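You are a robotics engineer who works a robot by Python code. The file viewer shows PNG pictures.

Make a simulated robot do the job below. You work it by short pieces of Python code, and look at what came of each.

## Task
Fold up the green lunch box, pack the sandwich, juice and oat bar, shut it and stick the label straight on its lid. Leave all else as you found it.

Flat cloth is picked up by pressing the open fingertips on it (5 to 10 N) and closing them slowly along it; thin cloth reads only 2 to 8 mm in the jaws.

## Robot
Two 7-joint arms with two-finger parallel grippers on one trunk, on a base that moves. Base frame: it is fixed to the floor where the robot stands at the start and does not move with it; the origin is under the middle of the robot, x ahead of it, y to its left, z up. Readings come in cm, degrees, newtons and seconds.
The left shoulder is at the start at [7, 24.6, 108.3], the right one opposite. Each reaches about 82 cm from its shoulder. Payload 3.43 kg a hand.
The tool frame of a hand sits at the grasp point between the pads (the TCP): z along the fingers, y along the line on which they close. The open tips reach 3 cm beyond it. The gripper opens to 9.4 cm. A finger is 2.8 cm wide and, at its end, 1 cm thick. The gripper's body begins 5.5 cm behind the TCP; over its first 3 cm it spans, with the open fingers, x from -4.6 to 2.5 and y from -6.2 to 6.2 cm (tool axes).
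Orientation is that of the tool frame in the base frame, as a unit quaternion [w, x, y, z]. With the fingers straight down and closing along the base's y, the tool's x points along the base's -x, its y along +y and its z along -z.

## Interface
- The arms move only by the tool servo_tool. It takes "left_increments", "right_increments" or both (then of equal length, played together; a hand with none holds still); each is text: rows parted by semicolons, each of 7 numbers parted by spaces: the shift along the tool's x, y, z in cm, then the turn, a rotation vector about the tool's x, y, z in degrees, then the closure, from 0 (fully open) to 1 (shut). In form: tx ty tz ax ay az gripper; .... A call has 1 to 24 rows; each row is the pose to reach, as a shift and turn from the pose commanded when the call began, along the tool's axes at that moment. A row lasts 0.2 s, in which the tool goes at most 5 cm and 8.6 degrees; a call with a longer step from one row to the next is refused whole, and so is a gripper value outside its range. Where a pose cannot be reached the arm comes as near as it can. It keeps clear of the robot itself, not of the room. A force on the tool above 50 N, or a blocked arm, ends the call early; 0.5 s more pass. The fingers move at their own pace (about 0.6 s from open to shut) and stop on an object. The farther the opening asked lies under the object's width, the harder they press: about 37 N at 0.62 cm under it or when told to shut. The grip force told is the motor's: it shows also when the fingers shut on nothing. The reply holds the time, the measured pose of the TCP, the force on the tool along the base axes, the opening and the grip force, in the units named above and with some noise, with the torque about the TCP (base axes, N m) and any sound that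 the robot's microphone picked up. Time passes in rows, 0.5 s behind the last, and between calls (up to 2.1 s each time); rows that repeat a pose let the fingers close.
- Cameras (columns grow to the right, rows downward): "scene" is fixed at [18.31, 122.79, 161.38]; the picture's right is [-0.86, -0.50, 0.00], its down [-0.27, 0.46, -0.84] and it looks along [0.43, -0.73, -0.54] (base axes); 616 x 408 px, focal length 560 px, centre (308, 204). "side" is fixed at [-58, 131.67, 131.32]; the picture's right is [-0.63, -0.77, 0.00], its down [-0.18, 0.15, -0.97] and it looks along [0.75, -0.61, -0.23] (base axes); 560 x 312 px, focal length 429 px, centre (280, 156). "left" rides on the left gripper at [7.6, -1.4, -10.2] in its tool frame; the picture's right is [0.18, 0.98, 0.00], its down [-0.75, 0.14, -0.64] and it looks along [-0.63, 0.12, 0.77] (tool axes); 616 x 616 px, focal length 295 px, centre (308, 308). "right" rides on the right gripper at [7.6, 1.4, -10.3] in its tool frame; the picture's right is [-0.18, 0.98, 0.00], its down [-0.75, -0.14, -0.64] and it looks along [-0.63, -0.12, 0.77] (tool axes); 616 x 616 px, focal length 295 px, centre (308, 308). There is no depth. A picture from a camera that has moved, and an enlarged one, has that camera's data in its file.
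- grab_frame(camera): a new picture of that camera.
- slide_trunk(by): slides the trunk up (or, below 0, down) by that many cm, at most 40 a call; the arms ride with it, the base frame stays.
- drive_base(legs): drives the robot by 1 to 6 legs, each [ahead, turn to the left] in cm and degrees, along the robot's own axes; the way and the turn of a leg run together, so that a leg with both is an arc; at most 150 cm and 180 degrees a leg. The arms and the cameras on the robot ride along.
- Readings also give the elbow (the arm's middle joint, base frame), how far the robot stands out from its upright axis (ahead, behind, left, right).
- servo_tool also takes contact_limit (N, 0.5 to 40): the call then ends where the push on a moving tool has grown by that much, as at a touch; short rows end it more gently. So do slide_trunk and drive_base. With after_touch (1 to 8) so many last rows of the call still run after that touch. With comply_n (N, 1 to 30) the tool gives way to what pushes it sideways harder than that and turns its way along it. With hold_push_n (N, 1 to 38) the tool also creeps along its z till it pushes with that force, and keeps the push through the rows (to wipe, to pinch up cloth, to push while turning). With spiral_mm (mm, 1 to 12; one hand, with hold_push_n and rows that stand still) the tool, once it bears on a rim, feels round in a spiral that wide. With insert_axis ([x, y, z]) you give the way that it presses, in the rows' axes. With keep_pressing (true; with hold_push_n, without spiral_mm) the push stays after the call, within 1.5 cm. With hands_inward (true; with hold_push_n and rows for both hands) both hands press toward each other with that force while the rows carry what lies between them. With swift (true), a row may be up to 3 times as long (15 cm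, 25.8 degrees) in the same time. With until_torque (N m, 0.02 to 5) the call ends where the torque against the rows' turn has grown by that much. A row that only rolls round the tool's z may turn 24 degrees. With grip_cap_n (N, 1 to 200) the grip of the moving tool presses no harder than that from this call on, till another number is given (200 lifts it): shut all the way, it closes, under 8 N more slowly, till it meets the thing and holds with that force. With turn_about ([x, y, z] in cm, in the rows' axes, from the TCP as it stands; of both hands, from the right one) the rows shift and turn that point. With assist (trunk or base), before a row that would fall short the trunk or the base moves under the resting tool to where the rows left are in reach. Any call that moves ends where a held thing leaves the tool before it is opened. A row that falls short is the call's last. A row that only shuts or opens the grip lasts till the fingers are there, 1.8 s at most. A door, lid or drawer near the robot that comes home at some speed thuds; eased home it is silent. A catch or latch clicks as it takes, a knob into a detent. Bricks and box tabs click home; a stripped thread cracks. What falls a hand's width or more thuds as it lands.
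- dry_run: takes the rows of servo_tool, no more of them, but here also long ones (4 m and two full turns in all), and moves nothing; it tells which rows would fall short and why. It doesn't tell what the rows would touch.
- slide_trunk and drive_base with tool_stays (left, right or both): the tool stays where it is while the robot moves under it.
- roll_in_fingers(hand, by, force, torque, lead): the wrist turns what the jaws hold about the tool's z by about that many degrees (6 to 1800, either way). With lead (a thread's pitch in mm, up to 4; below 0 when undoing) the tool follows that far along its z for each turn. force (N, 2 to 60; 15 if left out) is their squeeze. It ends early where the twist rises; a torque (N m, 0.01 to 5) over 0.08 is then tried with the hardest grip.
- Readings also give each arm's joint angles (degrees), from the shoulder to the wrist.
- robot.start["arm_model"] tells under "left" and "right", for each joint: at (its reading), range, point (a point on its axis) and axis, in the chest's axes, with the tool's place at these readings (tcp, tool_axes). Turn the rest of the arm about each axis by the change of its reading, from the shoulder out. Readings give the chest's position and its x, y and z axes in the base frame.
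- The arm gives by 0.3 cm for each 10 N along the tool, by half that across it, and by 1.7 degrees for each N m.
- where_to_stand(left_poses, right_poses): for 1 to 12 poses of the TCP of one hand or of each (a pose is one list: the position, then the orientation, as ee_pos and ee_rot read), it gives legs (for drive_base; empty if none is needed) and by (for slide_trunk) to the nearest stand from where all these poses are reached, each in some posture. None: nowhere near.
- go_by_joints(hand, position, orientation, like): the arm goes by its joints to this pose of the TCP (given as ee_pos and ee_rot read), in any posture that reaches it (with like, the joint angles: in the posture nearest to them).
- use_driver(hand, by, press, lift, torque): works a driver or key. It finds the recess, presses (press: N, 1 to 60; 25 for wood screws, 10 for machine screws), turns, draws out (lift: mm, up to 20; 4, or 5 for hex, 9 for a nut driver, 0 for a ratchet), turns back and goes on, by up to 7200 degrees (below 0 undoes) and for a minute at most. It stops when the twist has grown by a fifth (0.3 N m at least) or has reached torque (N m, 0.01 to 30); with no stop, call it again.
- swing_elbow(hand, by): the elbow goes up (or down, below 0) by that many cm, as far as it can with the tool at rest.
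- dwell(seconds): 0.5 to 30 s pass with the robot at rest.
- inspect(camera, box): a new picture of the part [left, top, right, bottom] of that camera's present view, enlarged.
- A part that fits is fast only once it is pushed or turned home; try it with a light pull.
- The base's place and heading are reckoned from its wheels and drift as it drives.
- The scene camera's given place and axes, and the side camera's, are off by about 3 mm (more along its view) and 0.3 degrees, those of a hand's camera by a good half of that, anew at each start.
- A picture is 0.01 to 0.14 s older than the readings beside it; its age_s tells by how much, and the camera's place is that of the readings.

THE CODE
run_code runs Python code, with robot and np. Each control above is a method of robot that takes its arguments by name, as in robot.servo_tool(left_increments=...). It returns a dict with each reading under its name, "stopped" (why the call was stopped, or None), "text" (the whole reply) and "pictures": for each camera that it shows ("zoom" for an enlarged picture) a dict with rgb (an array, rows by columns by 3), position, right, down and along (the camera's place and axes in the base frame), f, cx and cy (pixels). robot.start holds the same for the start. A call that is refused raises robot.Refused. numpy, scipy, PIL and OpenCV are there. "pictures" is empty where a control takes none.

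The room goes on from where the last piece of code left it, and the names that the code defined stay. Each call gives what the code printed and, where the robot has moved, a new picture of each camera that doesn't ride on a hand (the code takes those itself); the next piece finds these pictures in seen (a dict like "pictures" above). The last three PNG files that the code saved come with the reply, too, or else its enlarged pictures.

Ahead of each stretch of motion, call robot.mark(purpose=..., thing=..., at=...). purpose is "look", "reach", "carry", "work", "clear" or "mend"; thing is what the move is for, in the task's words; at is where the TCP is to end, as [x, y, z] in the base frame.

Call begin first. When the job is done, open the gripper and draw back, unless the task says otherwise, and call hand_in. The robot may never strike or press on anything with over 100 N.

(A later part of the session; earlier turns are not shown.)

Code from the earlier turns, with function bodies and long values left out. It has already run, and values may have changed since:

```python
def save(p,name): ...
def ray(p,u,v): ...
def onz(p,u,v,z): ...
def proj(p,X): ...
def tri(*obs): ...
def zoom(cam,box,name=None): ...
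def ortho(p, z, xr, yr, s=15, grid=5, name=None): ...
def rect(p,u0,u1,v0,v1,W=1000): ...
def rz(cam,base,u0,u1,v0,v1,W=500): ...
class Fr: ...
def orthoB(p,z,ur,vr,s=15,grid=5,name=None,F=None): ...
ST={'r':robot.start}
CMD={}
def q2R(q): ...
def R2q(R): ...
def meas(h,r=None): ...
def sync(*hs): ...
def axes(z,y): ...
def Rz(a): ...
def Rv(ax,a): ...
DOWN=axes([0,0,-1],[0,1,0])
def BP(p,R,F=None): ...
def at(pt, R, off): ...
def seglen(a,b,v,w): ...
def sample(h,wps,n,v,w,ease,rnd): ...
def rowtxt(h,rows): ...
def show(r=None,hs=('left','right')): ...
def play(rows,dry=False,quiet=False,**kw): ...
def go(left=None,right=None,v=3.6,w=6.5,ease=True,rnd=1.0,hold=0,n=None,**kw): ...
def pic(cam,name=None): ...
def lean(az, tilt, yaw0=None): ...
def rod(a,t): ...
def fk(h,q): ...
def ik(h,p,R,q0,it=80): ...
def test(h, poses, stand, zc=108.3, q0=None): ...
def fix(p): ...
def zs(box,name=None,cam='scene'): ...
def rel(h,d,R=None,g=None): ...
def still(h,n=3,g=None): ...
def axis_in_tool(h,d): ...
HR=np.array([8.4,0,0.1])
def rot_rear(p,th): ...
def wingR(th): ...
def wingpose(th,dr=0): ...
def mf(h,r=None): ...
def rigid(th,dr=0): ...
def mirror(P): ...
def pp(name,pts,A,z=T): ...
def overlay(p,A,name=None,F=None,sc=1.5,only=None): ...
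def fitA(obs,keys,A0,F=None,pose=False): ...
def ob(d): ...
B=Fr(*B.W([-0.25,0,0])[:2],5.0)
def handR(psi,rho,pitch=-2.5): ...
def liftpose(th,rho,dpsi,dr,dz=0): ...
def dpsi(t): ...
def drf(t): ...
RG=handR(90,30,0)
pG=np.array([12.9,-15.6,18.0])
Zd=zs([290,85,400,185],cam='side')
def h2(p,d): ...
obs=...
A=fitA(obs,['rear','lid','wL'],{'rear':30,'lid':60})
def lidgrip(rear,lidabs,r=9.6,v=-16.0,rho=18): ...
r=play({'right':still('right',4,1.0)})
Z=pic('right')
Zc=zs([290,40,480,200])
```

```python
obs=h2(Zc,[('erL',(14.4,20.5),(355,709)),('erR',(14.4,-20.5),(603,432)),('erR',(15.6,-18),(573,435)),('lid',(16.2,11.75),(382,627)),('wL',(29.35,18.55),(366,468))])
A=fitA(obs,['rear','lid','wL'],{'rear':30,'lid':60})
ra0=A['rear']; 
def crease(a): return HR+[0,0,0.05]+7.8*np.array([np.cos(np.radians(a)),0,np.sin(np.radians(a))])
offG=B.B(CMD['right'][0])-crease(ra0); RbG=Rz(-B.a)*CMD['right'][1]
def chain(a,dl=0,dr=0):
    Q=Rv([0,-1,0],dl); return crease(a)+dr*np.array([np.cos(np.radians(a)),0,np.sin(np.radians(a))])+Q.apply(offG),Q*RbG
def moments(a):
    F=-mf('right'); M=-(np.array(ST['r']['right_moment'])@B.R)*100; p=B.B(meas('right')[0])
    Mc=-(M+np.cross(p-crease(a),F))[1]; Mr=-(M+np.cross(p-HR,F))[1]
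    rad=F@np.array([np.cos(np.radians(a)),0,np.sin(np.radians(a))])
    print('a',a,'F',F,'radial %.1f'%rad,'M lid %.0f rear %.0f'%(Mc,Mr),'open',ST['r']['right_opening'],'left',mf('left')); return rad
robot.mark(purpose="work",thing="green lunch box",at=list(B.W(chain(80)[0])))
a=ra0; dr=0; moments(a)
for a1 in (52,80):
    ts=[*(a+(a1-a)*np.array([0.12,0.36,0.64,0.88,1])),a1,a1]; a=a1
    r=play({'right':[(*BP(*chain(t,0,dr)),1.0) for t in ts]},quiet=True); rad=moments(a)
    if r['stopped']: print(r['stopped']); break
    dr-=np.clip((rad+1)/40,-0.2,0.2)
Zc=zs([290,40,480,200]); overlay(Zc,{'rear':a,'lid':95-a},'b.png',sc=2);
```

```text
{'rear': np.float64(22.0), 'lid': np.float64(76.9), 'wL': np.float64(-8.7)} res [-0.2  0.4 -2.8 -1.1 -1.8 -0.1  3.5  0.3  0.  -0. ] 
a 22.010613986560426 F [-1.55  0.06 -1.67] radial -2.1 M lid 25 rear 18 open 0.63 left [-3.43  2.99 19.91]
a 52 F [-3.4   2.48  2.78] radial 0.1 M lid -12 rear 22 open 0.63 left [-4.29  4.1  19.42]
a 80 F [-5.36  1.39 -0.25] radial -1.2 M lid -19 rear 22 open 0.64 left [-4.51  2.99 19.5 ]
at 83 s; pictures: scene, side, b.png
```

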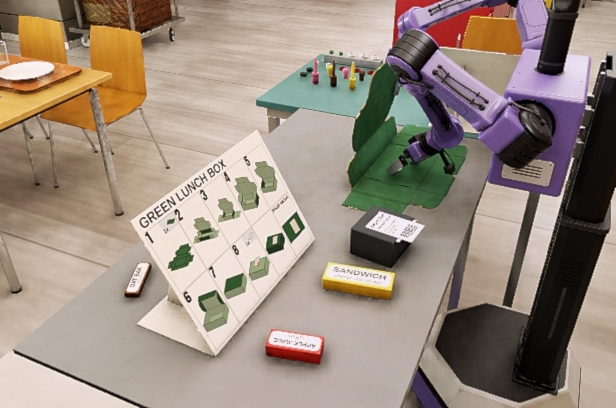

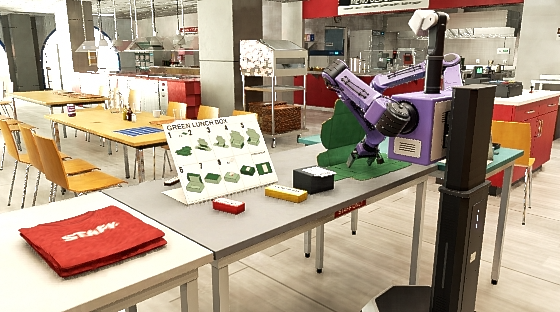

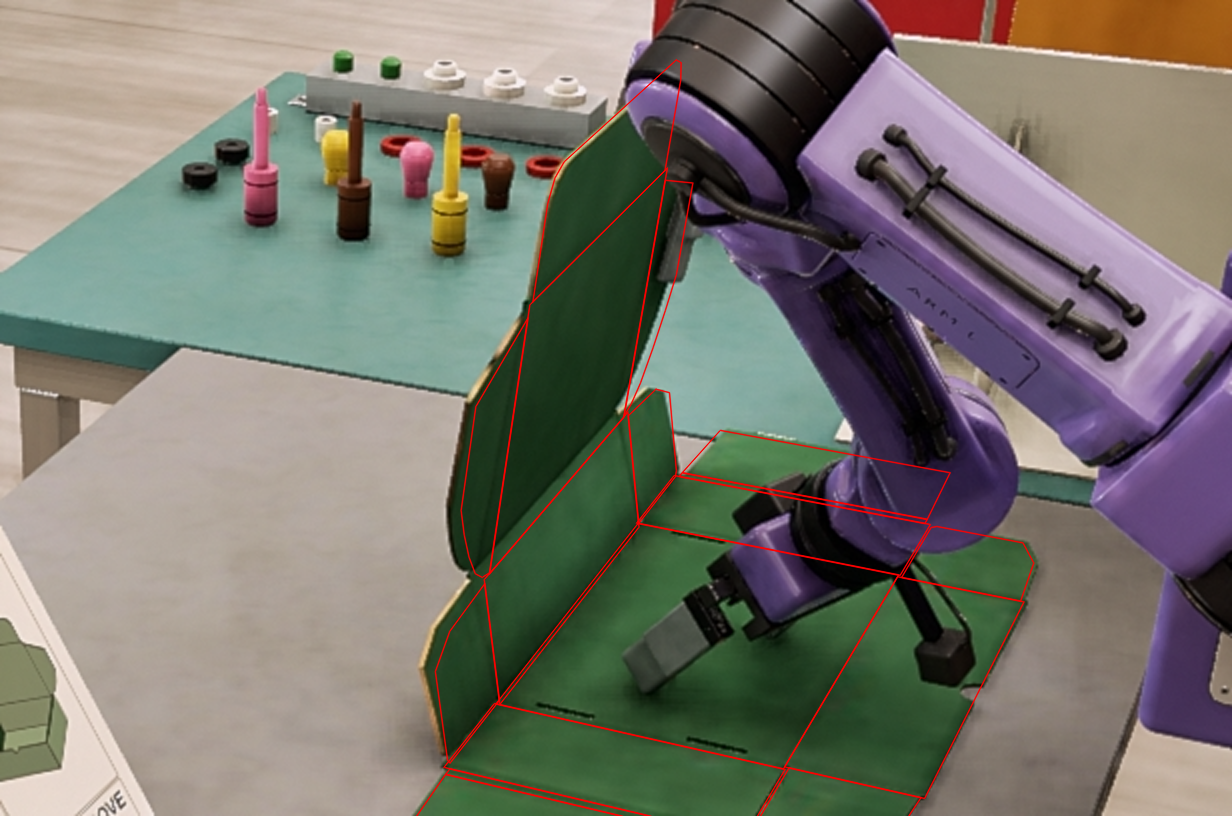

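```python
robot.mark(purpose="work",thing="green lunch box",at=list(B.W(chain(116,-14)[0])))
dl=0
for a1,dl1 in ((100,-5),(116,-12)):
    f=np.array([0.15,0.45,0.8,1,1,1])
    r=play({'right':[(*BP(*chain(a+(a1-a)*x,dl+(dl1-dl)*x,dr)),1.0) for x in f]},quiet=True); a,dl=a1,dl1; rad=moments(a-6)
    if r['stopped'] or np.linalg.norm(mf('right'))>10: print(r['stopped']); break
    dr-=np.clip((rad+1)/40,-0.2,0.2)
Zc=zs([290,40,480,200]); overlay(Zc,{'rear':a-6,'lid':98+dl-(a-6)},'b.png',sc=2);
```

```text
a 94 F [-4.24 -1.67 -4.84] radial -4.5 M lid -7 rear 28 open 0.64 left [-3.78  1.87 19.24]
a 110 F [-3.94 -0.44 -5.02] radial -3.4 M lid -11 rear 31 open 0.63 left [-4.68  1.59 20.78]
at 86 s; pictures: scene, side, b.png
```

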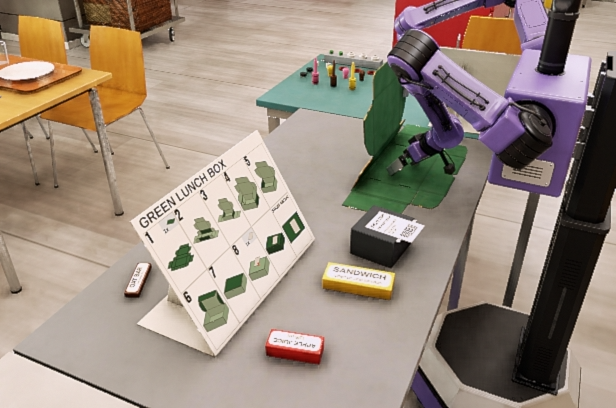

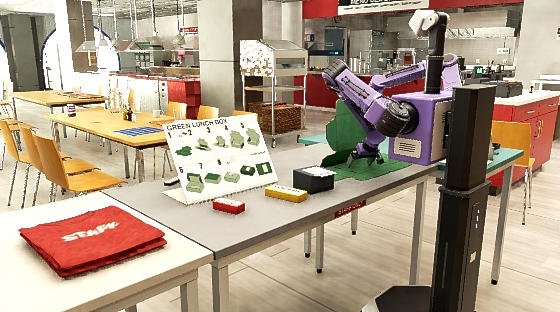

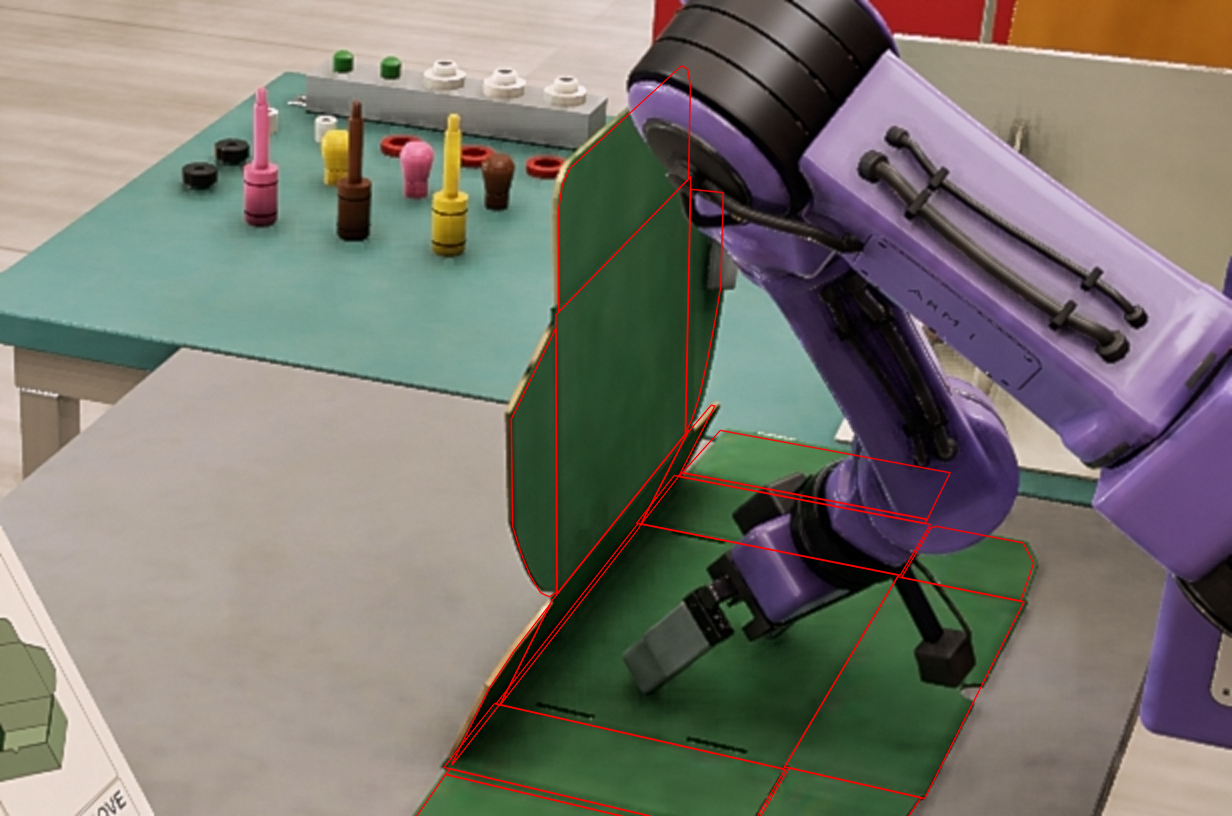

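```python
robot.mark(purpose="work",thing="green lunch box",at=list(B.W(chain(93,-22)[0])))
for a1,dl1,lag in ((119,-23,6),(93,-22,2)):
    f=np.array([0.15,0.45,0.8,1,1,1,1])
    r=play({'right':[(*BP(*chain(a+(a1-a)*x,dl+(dl1-dl)*x,dr)),1.0) for x in f]},quiet=True); a,dl=a1,dl1; rad=moments(a-lag)
    if r['stopped'] or np.linalg.norm(mf('right'))>10: print(r['stopped']); break
    dr-=np.clip((rad+0.5)/40,-0.2,0.2)
Zc=zs([290,40,480,200]); overlay(Zc,{'rear':a-2,'lid':98+dl-(a-2)},'b.png',sc=2);
```

```text
a 113 F [-4.57  0.59 -4.46] radial -2.3 M lid -19 rear 28 open 0.64 left [-5.71  1.81 19.77]
a 91 F [-1.69  0.86  2.38] radial 2.4 M lid -1 rear 12 open 0.63 left [-5.3   2.81 18.89]
at 89 s; pictures: scene, side, b.png
```

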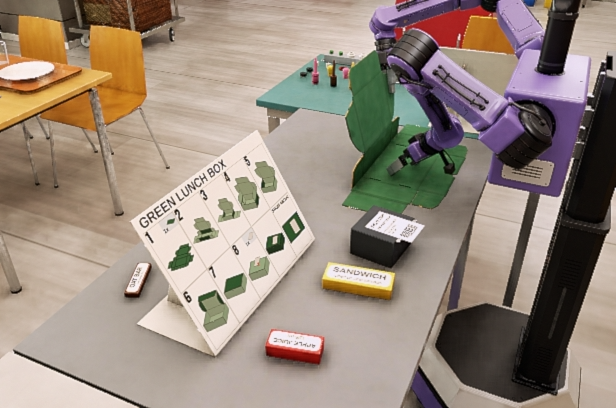

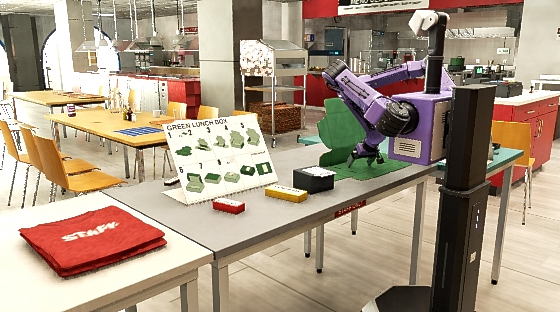

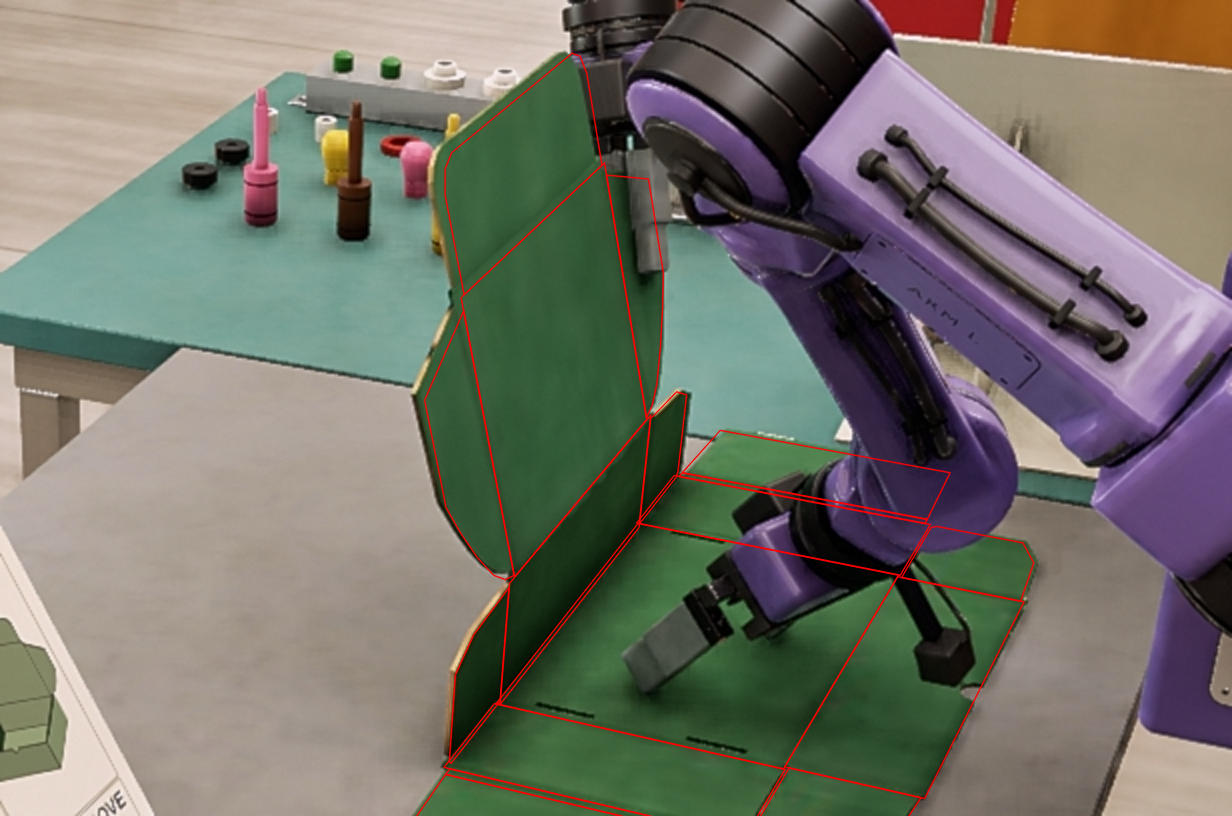

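```python
robot.mark(purpose="clear",thing="green lunch box",at=list(CMD['right'][0]))
r=play({'right':[(CMD['right'][0],CMD['right'][1],g) for g in (0.7,0.4,0.1,0,0,0)]})
Zc=zs([290,40,480,200]); overlay(Zc,{'rear':80,'lid':-15},'b.png',sc=2); Z=pic('right'); overlay(Z,{'rear':80,'lid':-15},'a.png');
```

```text
R box [ 10.59 -15.98  18.58] z [-0.27  0.31 -0.91] y [-0.96  0.    0.28] F [0.71 0.14 0.1 ] open 9.43 gf 0.1 err [0.06 0.02 0.02] q [137.  35.  32.  87.   3. -94. -40.]
  >> left_mean force: [-3.97, 2.42, 20.24]
  >> right_mean force: [0.47, 0.06, -0.31]
at 91 s; pictures: scene, side, b.png, a.png
```

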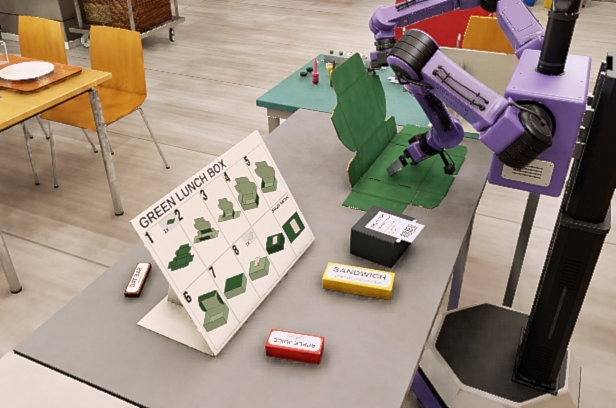

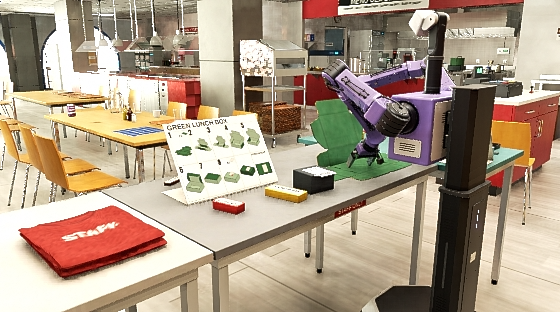

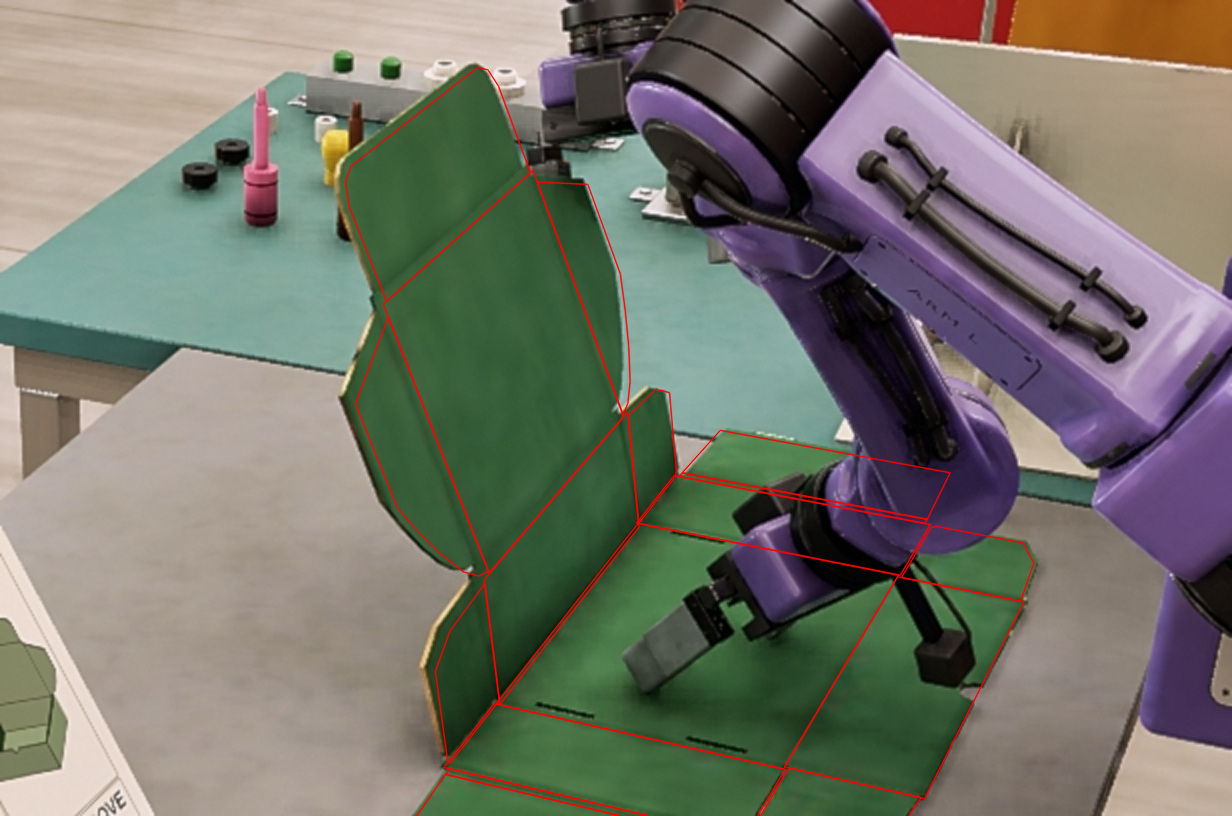

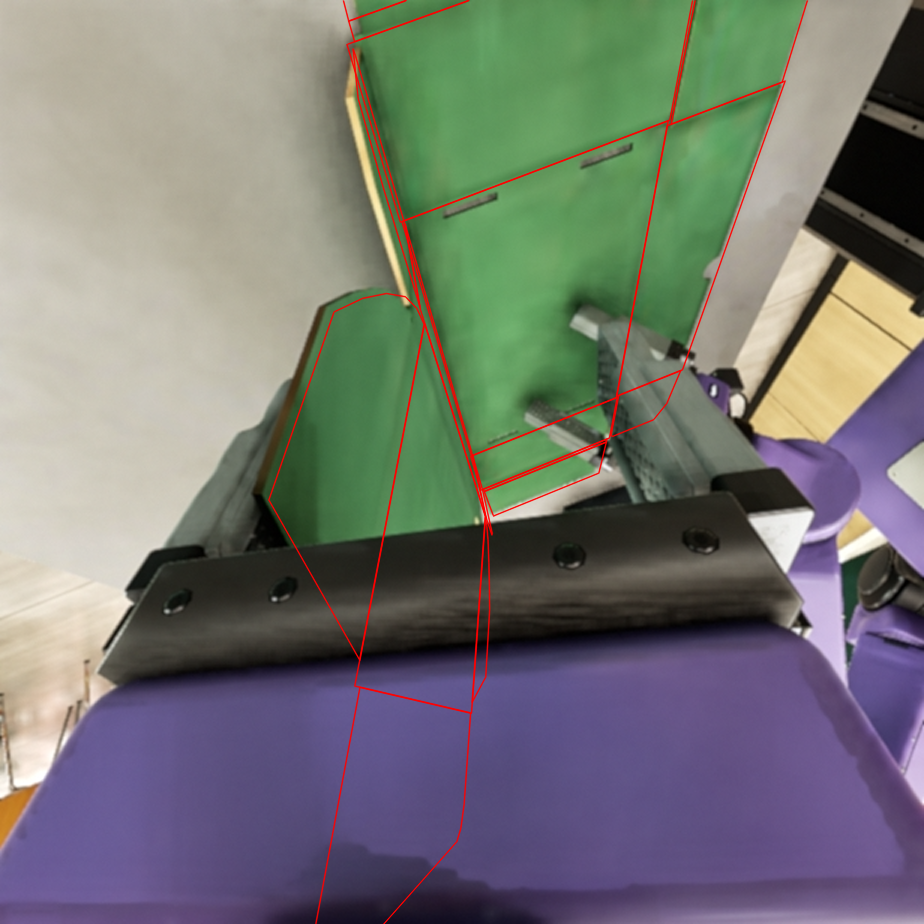

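```python
robot.mark(purpose="work",thing="green lunch box",at=list(B.W(chain(138,-2)[0])))
r=play({'right':[(*BP(*chain(a,dl,dr)),g) for g in (0.4,0.8,1,1,1,1)]},quiet=True); moments(a-2)
for a1,dl1,lag in ((122,-12,6),(138,-2,6)):
    f=np.array([0.15,0.45,0.8,1,1,1])
    r=play({'right':[(*BP(*chain(a+(a1-a)*x,dl+(dl1-dl)*x,dr)),1.0) for x in f]},quiet=True); a,dl=a1,dl1; rad=moments(a-lag)
    if r['stopped'] or np.linalg.norm(mf('right'))>11: print(r['stopped']); break
    dr-=np.clip((rad+0.5)/40,-0.2,0.2)
Zc=zs([290,40,480,200]); overlay(Zc,{'rear':a-6,'lid':98+dl-(a-6)},'b.png',sc=2); Z=pic('right'); overlay(Z,{'rear':a-6,'lid':98+dl-(a-6)},'a.png');
```

```text
a 91 F [-1.62  0.16  0.43] radial 0.5 M lid -23 rear -10 open 0.63 left [-4.58  2.78 20.6 ]
a 116 F [-4.53 -2.39 -1.39] radial 0.7 M lid -16 rear 21 open 0.63 left [-3.26  0.58 20.58]
a 132 F [-1.6  -3.33 -7.08] radial -4.2 M lid -16 rear 30 open 0.63 left [-1.75 -1.23 20.78]
at 96 s; pictures: scene, side, b.png, a.png
```

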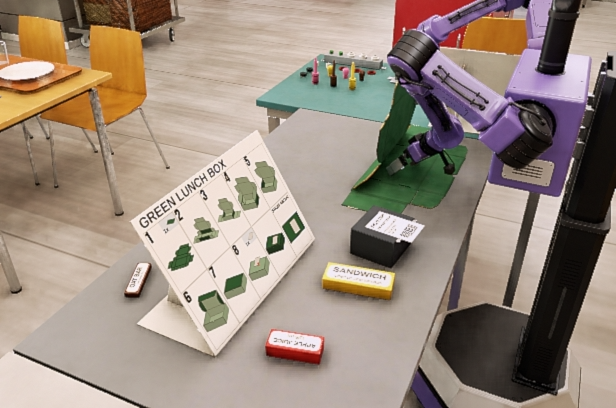

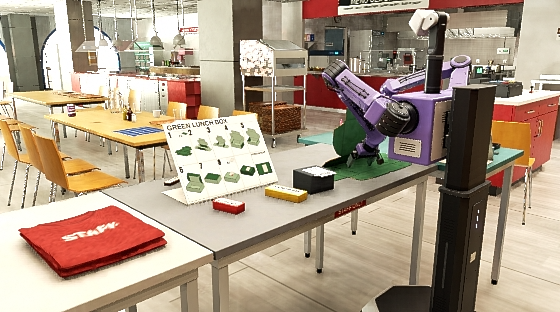

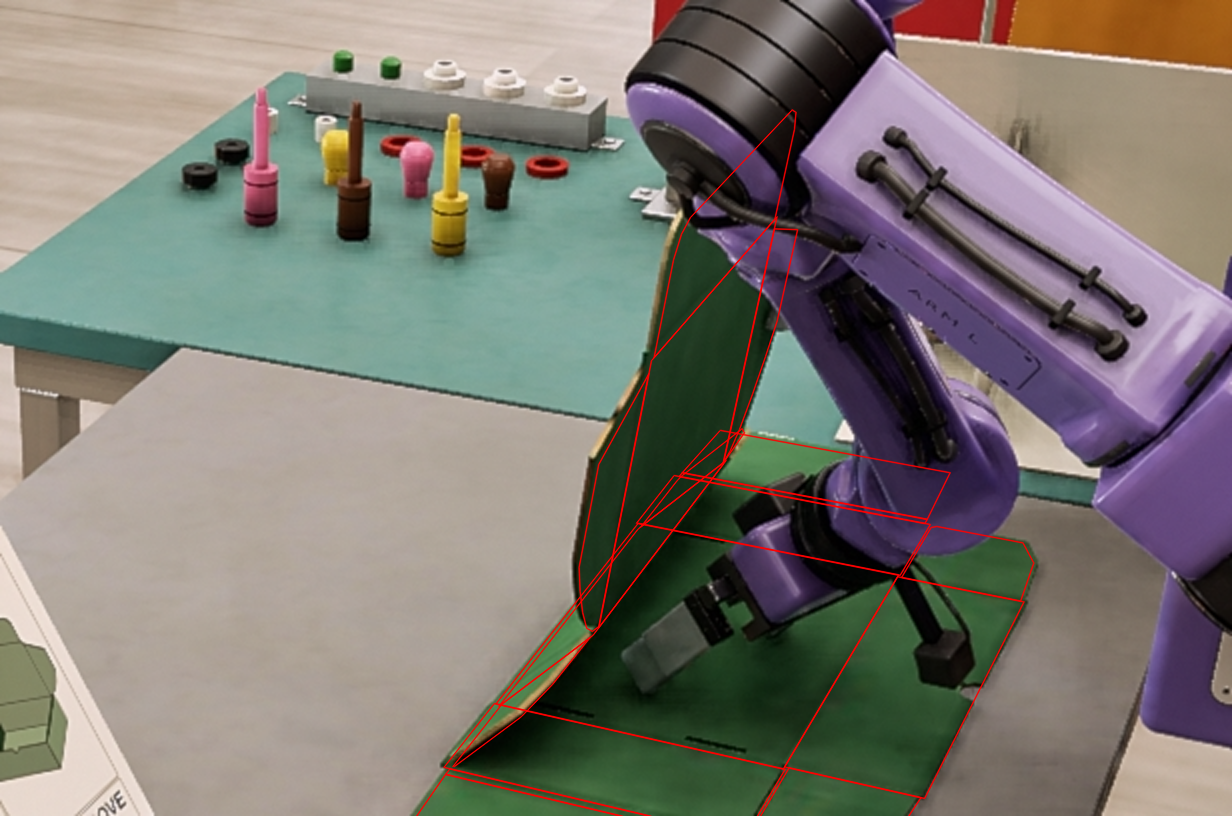

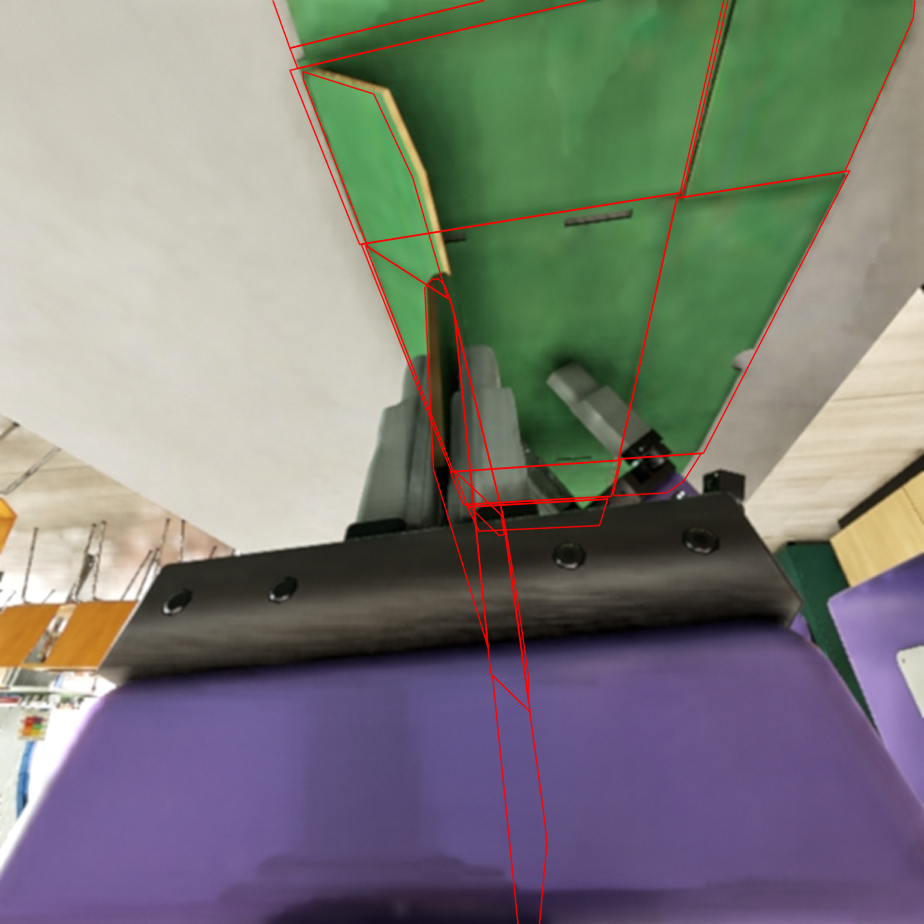

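```python
robot.mark(purpose="clear",thing="green lunch box",at=list(B.W(chain(92,-20)[0])))
a1,dl1=92,-20
f=[0.1,0.3,0.55,0.8,0.95,1,1,1,1]; gs=[1,1,1,0.95,0.7,0.4,0.1,0,0]
r=play({'right':[(*BP(*chain(a+(a1-a)*x,dl+(dl1-dl)*x,dr)),g) for x,g in zip(f,gs)]}); a,dl=a1,dl1
Zc=zs([290,40,480,200]); overlay(Zc,{'rear':90,'lid':-12},'b.png',sc=2); Z=pic('right'); overlay(Z,{'rear':90,'lid':-12},'a.png');
```

```text
R box [ 10.28 -16.07  18.67] z [-0.23  0.31 -0.92] y [-0.97 -0.    0.25] F [-0.1 -1.1 -0.4] open 9.39 gf 0.1 err [-0.02 -0.07  0.04] q [139.  36.  32.  90.   1. -91. -41.]
  >> left_mean force: [-3.94, -0.97, 20.56]
  >> right_mean force: [-0.02, -0.37, 0.02]
at 98 s; pictures: scene, side, b.png, a.png
```

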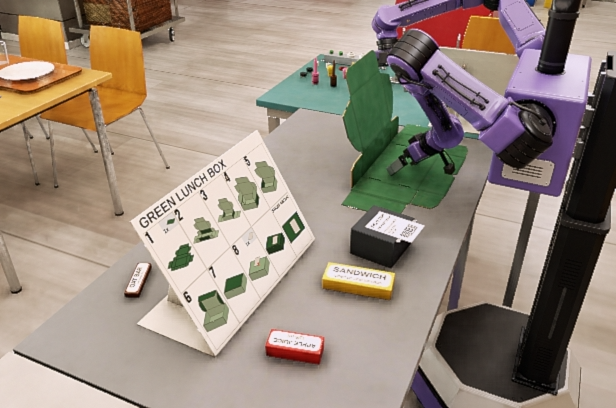

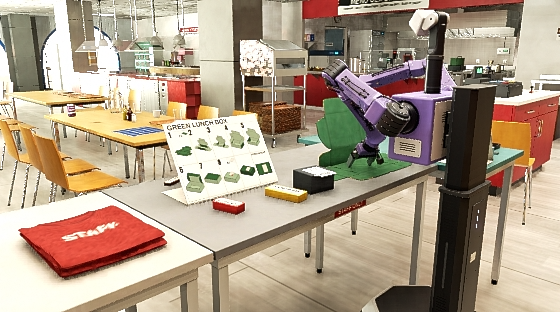

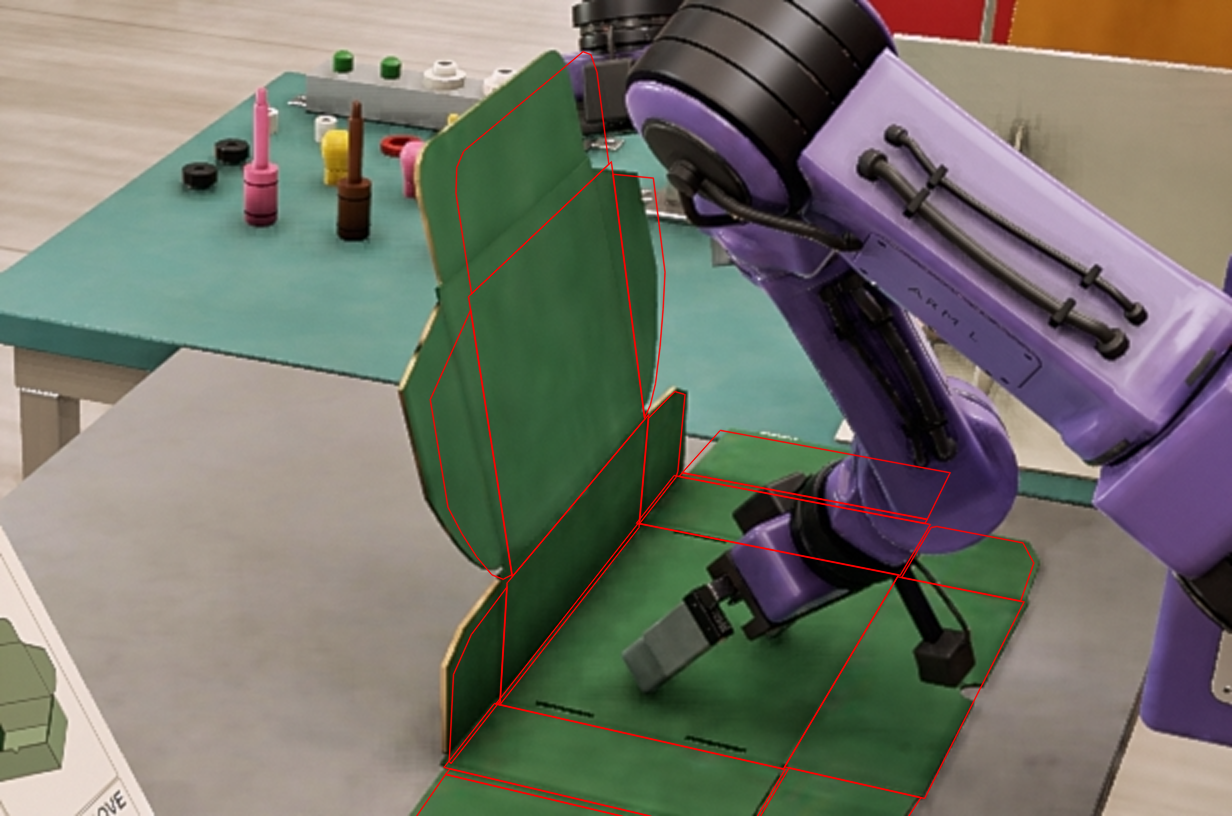

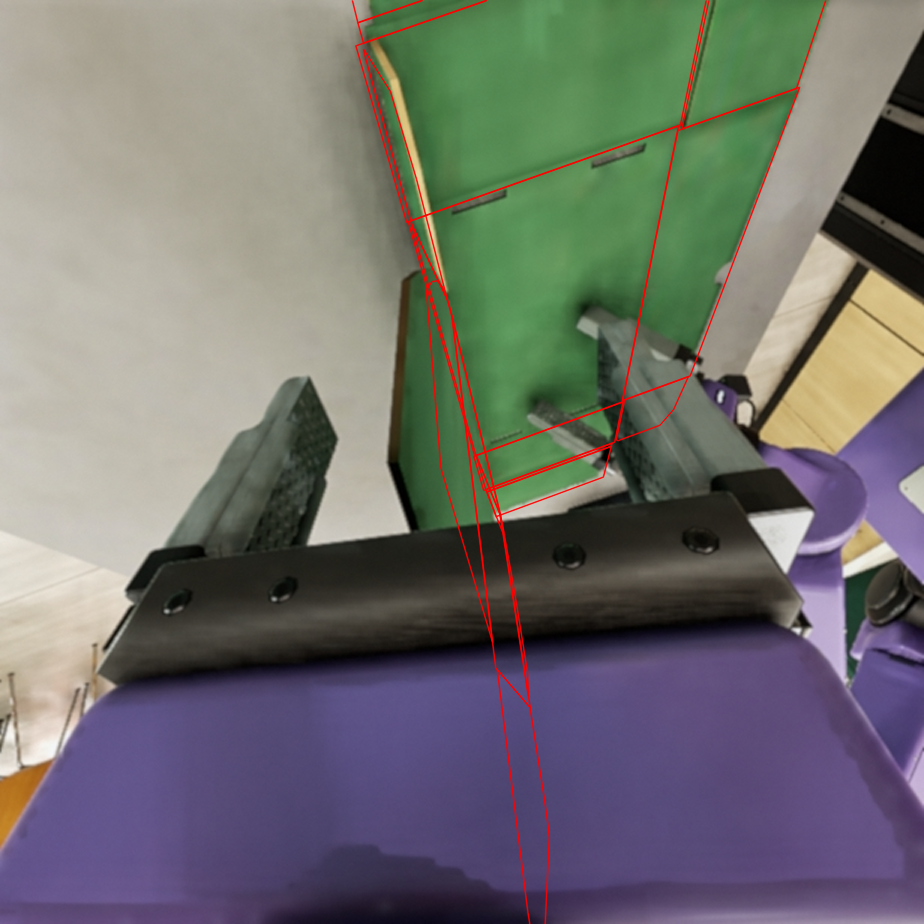

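```python
sync('left')
RF=handR(88,0,2.5); TIPN=np.array([-1.4,4.7,3])
cf=np.array([-16.15,-3.2,0]); pF=at(cf+[-0.6,0,0],RF,TIPN); print(pF)
Lw=[BP([-2.5,4.3,5.2],lean(-22,35)),BP([2,6.2,5.0],DOWN),BP([2,6.2,4.0],DOWN)]
Rw=[BP([9.5,-23,21],handR(90,18,-8)),BP([-4,-19,17],handR(89,10,0)),BP(pF+[0,-1,5],RF),BP(pF+[0,0,0.9],RF)]
go(left=Lw,right=Rw,dry=True)
```

```text
[-12.24  -4.76   3.2 ]
DRY 13 right hand would fall short: row 9, 10, 11, 12, 13 (row 9: joint 4 at its end (1 is at the shoulder); short by 1.1 cm and 1.0 degrees; the last pose is in reach with the trunk moved by 5.0 cm; with assist the robot looks for a place from which the rows are in reach)
at 98 s; pictures: scene, side
```

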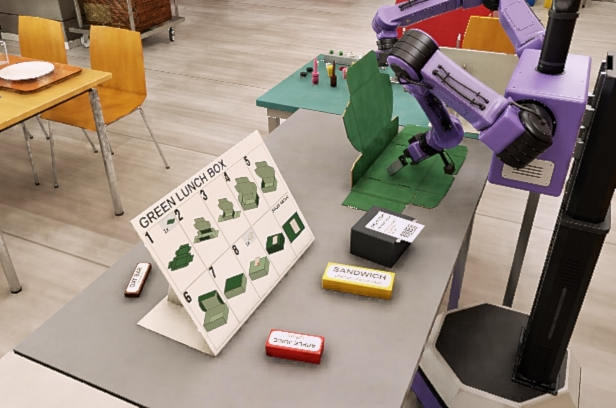

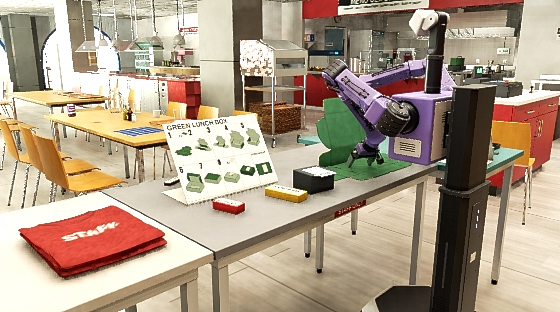

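```python
robot.mark(purpose="clear",thing="green lunch box",at=list(B.W([7,-23,21])))
r=go(left=[BP([-2.5,4.3,5.2],lean(-22,35)),BP([2,6.2,5.2],DOWN)],right=[BP([9.8,-22,21],handR(90,15,-10)),BP([5,-22,19],handR(89,8,-2))])
robot.mark(purpose="reach",thing="green lunch box",at=list(B.W(pF)))
r=robot.drive_base(legs=[[-9,0]],tool_stays="left"); ST['r']=r; sync(); show(); print(r['robot x, y, heading'])
Lw=[BP([2,6.2,4.0],DOWN)]
Rw=[BP(pF+[1,-2,5],RF),BP(pF+[0,0,0.9],RF)]
go(left=Lw,right=Rw,dry=True)
```

```text
L box [2.21 6.33 4.55] z [-0.01  0.01 -1.  ] y [-0.01  1.    0.01] F [ 0.12  0.19 -0.9 ] open 9.41 gf 0.1 err [ 0.21  0.13 -0.65] q [120.   9.  52. 104. -45. -66.  94.]
R box [  4.98 -22.12  18.96] z [-0.04  0.15 -0.99] y [-1.    0.01  0.04] F [-0.61 -0.05  0.5 ] open 9.39 gf 0.0 err [-0.02 -0.12 -0.04] q [159.  48.  21. 111. -21. -84. -37.]
L box [2.32 6.23 4.36] z [-0.01  0.01 -1.  ] y [-0.01  1.    0.01] F [ 0.21 -1.02 -0.5 ] open 9.41 gf 0.0 err [0. 0. 0.] q [112.   6.  53.  83. -39. -74.  82.]
R box [ -3.76 -22.05  19.04] z [-0.04  0.15 -0.99] y [-1.    0.01  0.04] F [ 0.55 -0.55 -0.1 ] open 9.39 gf 0.1 err [0. 0. 0.] q [159.  48.  21. 111. -22. -83. -37.]
[20.22, -19.34, 5.1]
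DRY 7 every row is in reach
at 103 s; pictures: scene, side
```

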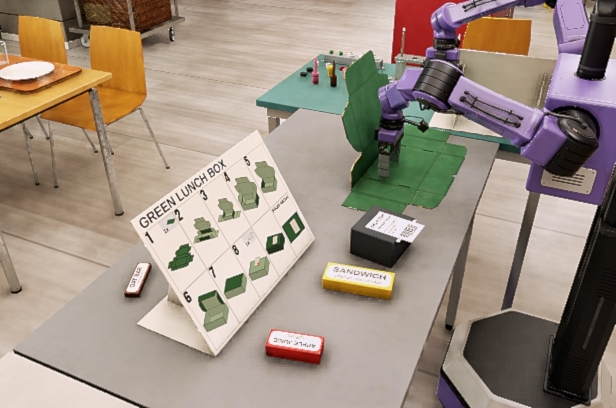

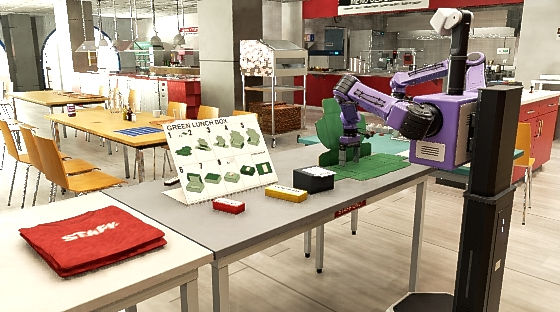

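```python
robot.mark(purpose="reach",thing="green lunch box",at=list(B.W(pF)))
r=go(left=[BP([2.3,6.2,3.55],DOWN)],right=Rw)
robot.mark(purpose="work",thing="green lunch box",at=list(B.W([2.3,6.2,3.3])))
r=go(left=[rel('left',[0,0,-0.6])],n=2,hold=4,hold_push_n=20,keep_pressing=True)
R4=pic('right'); orthoB(R4,0.3,(-20,-4),(-14,4),s=50,grid=1,name='a.png')
L4=pic('left'); overlay(L4,{'rear':89,'lid':-16},'b.png')
Zc=zs([290,40,480,220]); overlay(Zc,{'rear':89,'lid':-16},'c.png',sc=2);
```

```text
L box [2.46 6.25 3.45] z [-0.  0. -1.] y [-0.  1.  0.] F [-0.04 -0.5  -0.4 ] open 9.41 gf 0.0 err [ 0.16  0.05 -0.1 ] q [112.   6.  52.  83. -40. -72.  82.]
R box [-12.35  -4.83   4.13] z [ 0.04 -0.   -1.  ] y [-1.    0.03 -0.04] F [-0.18  0.22 -0.2 ] open 9.39 gf 0.1 err [-0.11 -0.07  0.03] q [143.  12.  32. 130. -48. -39.  -5.]
L box [2.23 6.24 3.3 ] z [ 0. -0. -1.] y [-0.  1. -0.] F [-0.34  1.84 19.8 ] open 9.37 gf 0.0 err [0. 0. 0.] q [112.   6.  52.  83. -41. -71.  81.]
  >> left_mean force: [-0.65, 2.19, 23.47]
  >> right_mean force: [0.08, -0.12, -0.19]
at 107 s; pictures: scene, side, a.png, b.png, c.png
```

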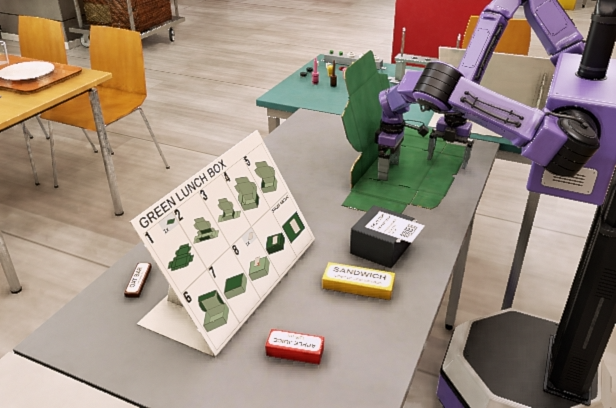

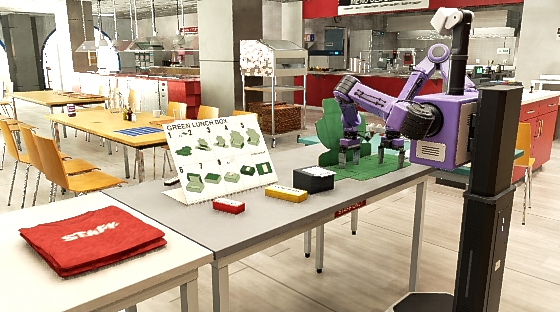

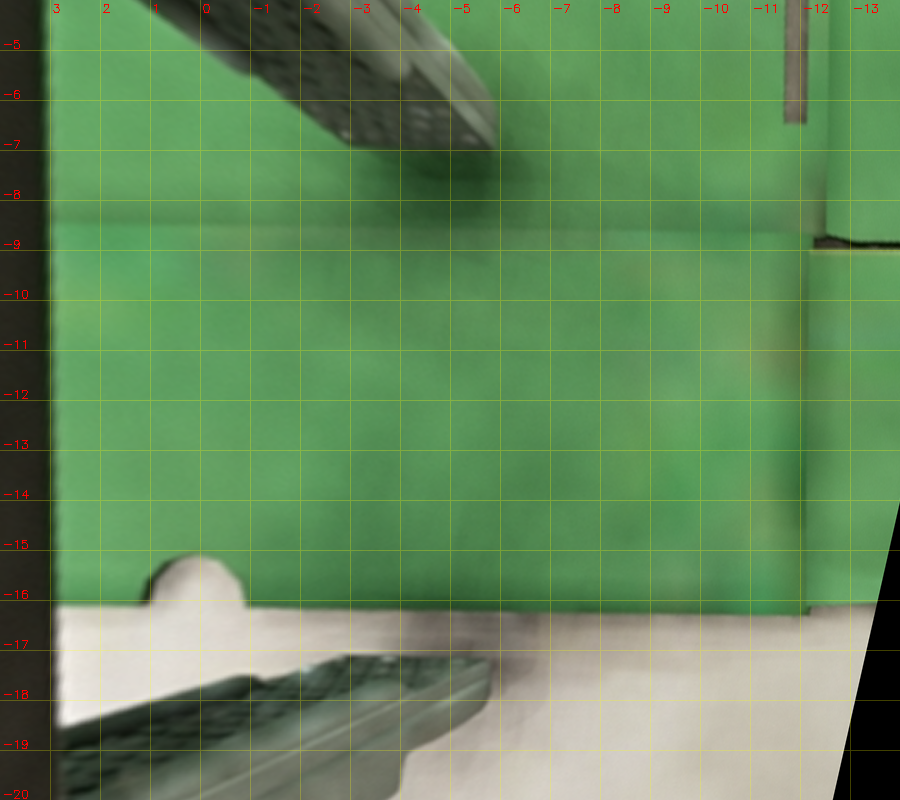

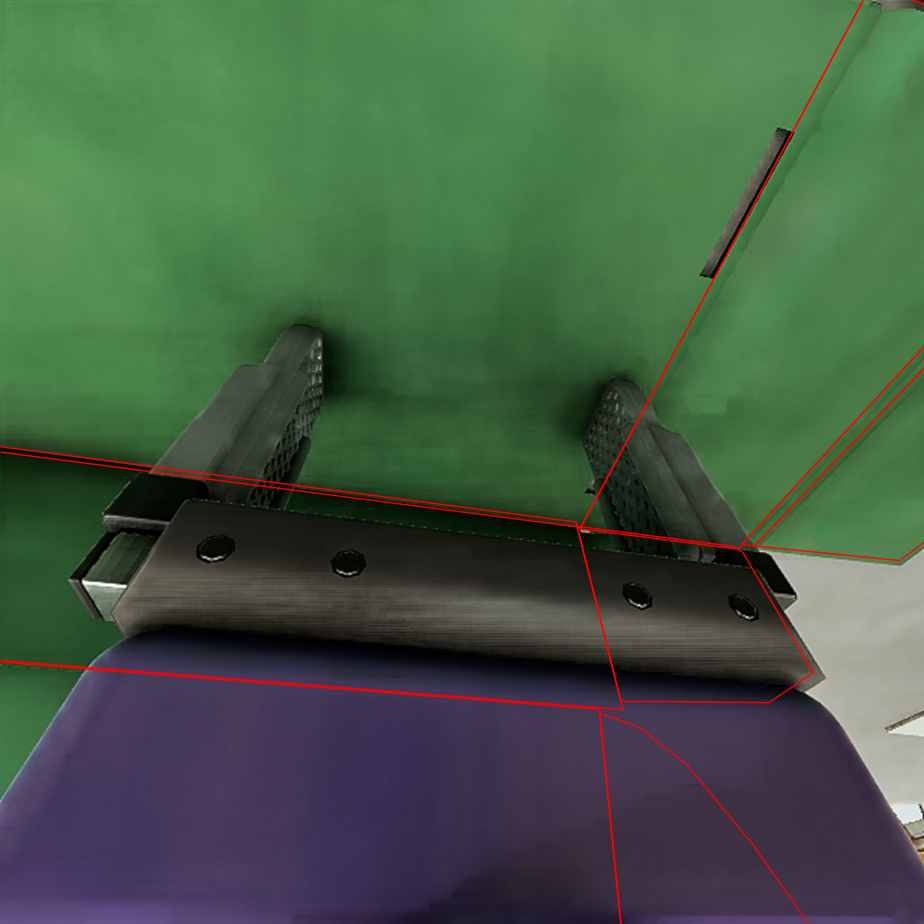

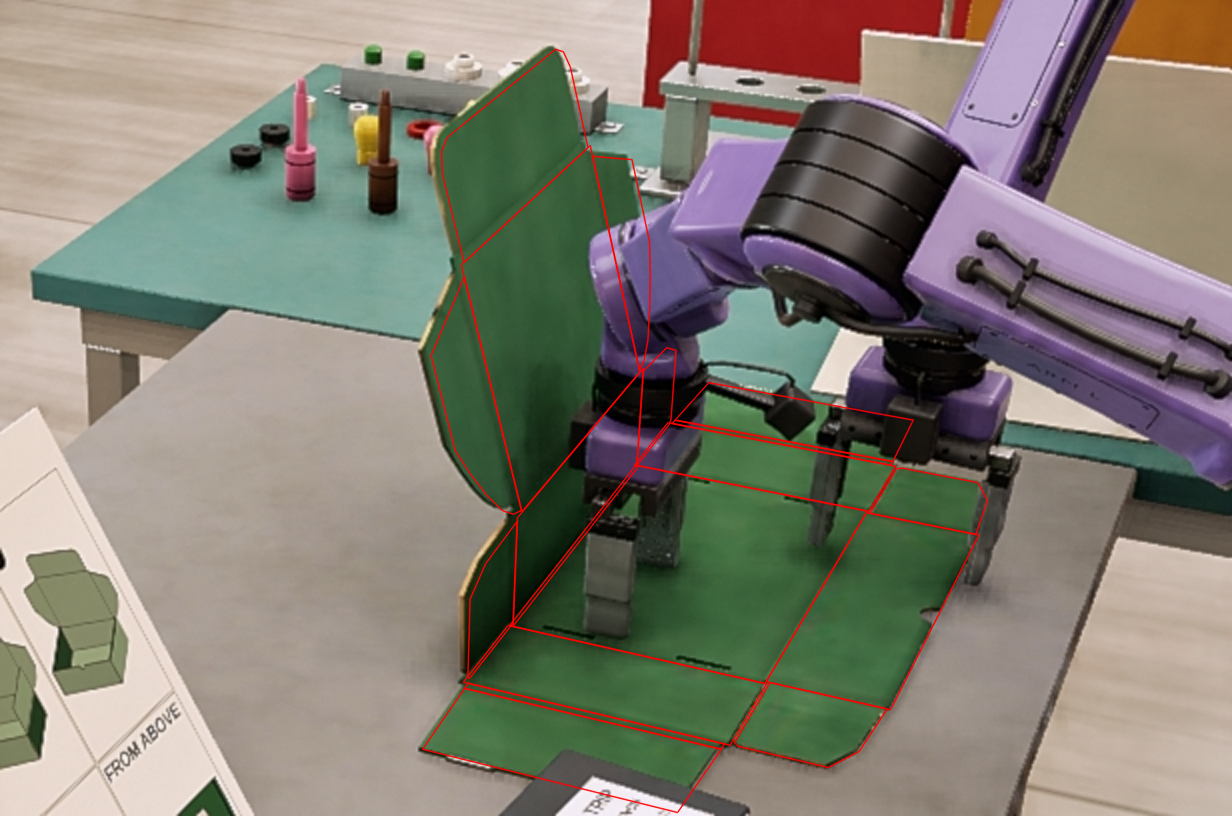

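```python
B=Fr(*B.W([-0.05,0.25,0])[:2],4.2)
sync('right')
RF=handR(88,0,2.5); pF=at(np.array([-16.15-0.35,-3.4,0]),RF,TIPN)
robot.mark(purpose="reach",thing="green lunch box",at=list(B.W(pF)))
r=go(right=[BP(pF+[0,0,-0.3],RF)],n=7,ease=False,contact_limit=2.5)
r=go(right=[rel('right',[0.55,0,-0.03])],n=2,ease=False,hold=2)
F=mf('right')
if -F[0]<7:
    r=go(right=[rel('right',[min(0.3,(9+F[0])/35),0,0])],n=1,hold=2)
Z=zoom('right',[340,170,500,330],'a.png');
```

```text
R box [-12.13  -5.04   3.23] z [ 0.04 -0.   -1.  ] y [-1.    0.04 -0.04] F [1.25 0.61 1.5 ] open 9.38 gf 0.0 err [0. 0. 0.] q [141.  10.  31. 128. -49. -37.  -4.]
STOPPED stopped in row 7 (right hand): the force on the tool changed by as much as was asked; the commanded pose now lies on the row's line, as far along as the tool got
R box [-11.73  -4.99   3.19] z [ 0.04 -0.   -1.  ] y [-1.    0.04 -0.04] F [-1.98  1.65  0.1 ] open 9.39 gf 0.1 err [-0.16  0.05 -0.01] q [141.  10.  31. 128. -49. -38.  -4.]
  >> left_mean force: [-0.86, 1.65, 19.1]
  >> right_mean force: [-2.01, 0.05, 0.99]
R box [-11.68  -4.99   3.17] z [ 0.04 -0.   -1.  ] y [-1.    0.03 -0.04] F [-6.61  0.08  0.3 ] open 9.39 gf 0.0 err [-0.31  0.05 -0.03] q [140.  10.  31. 127. -49. -38.  -5.]
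  >> left_mean force: [1.29, 1.42, 18.41]
  >> right_mean force: [-5.94, 0.33, 0.83]
at 110 s; pictures: scene, side, a.png
```

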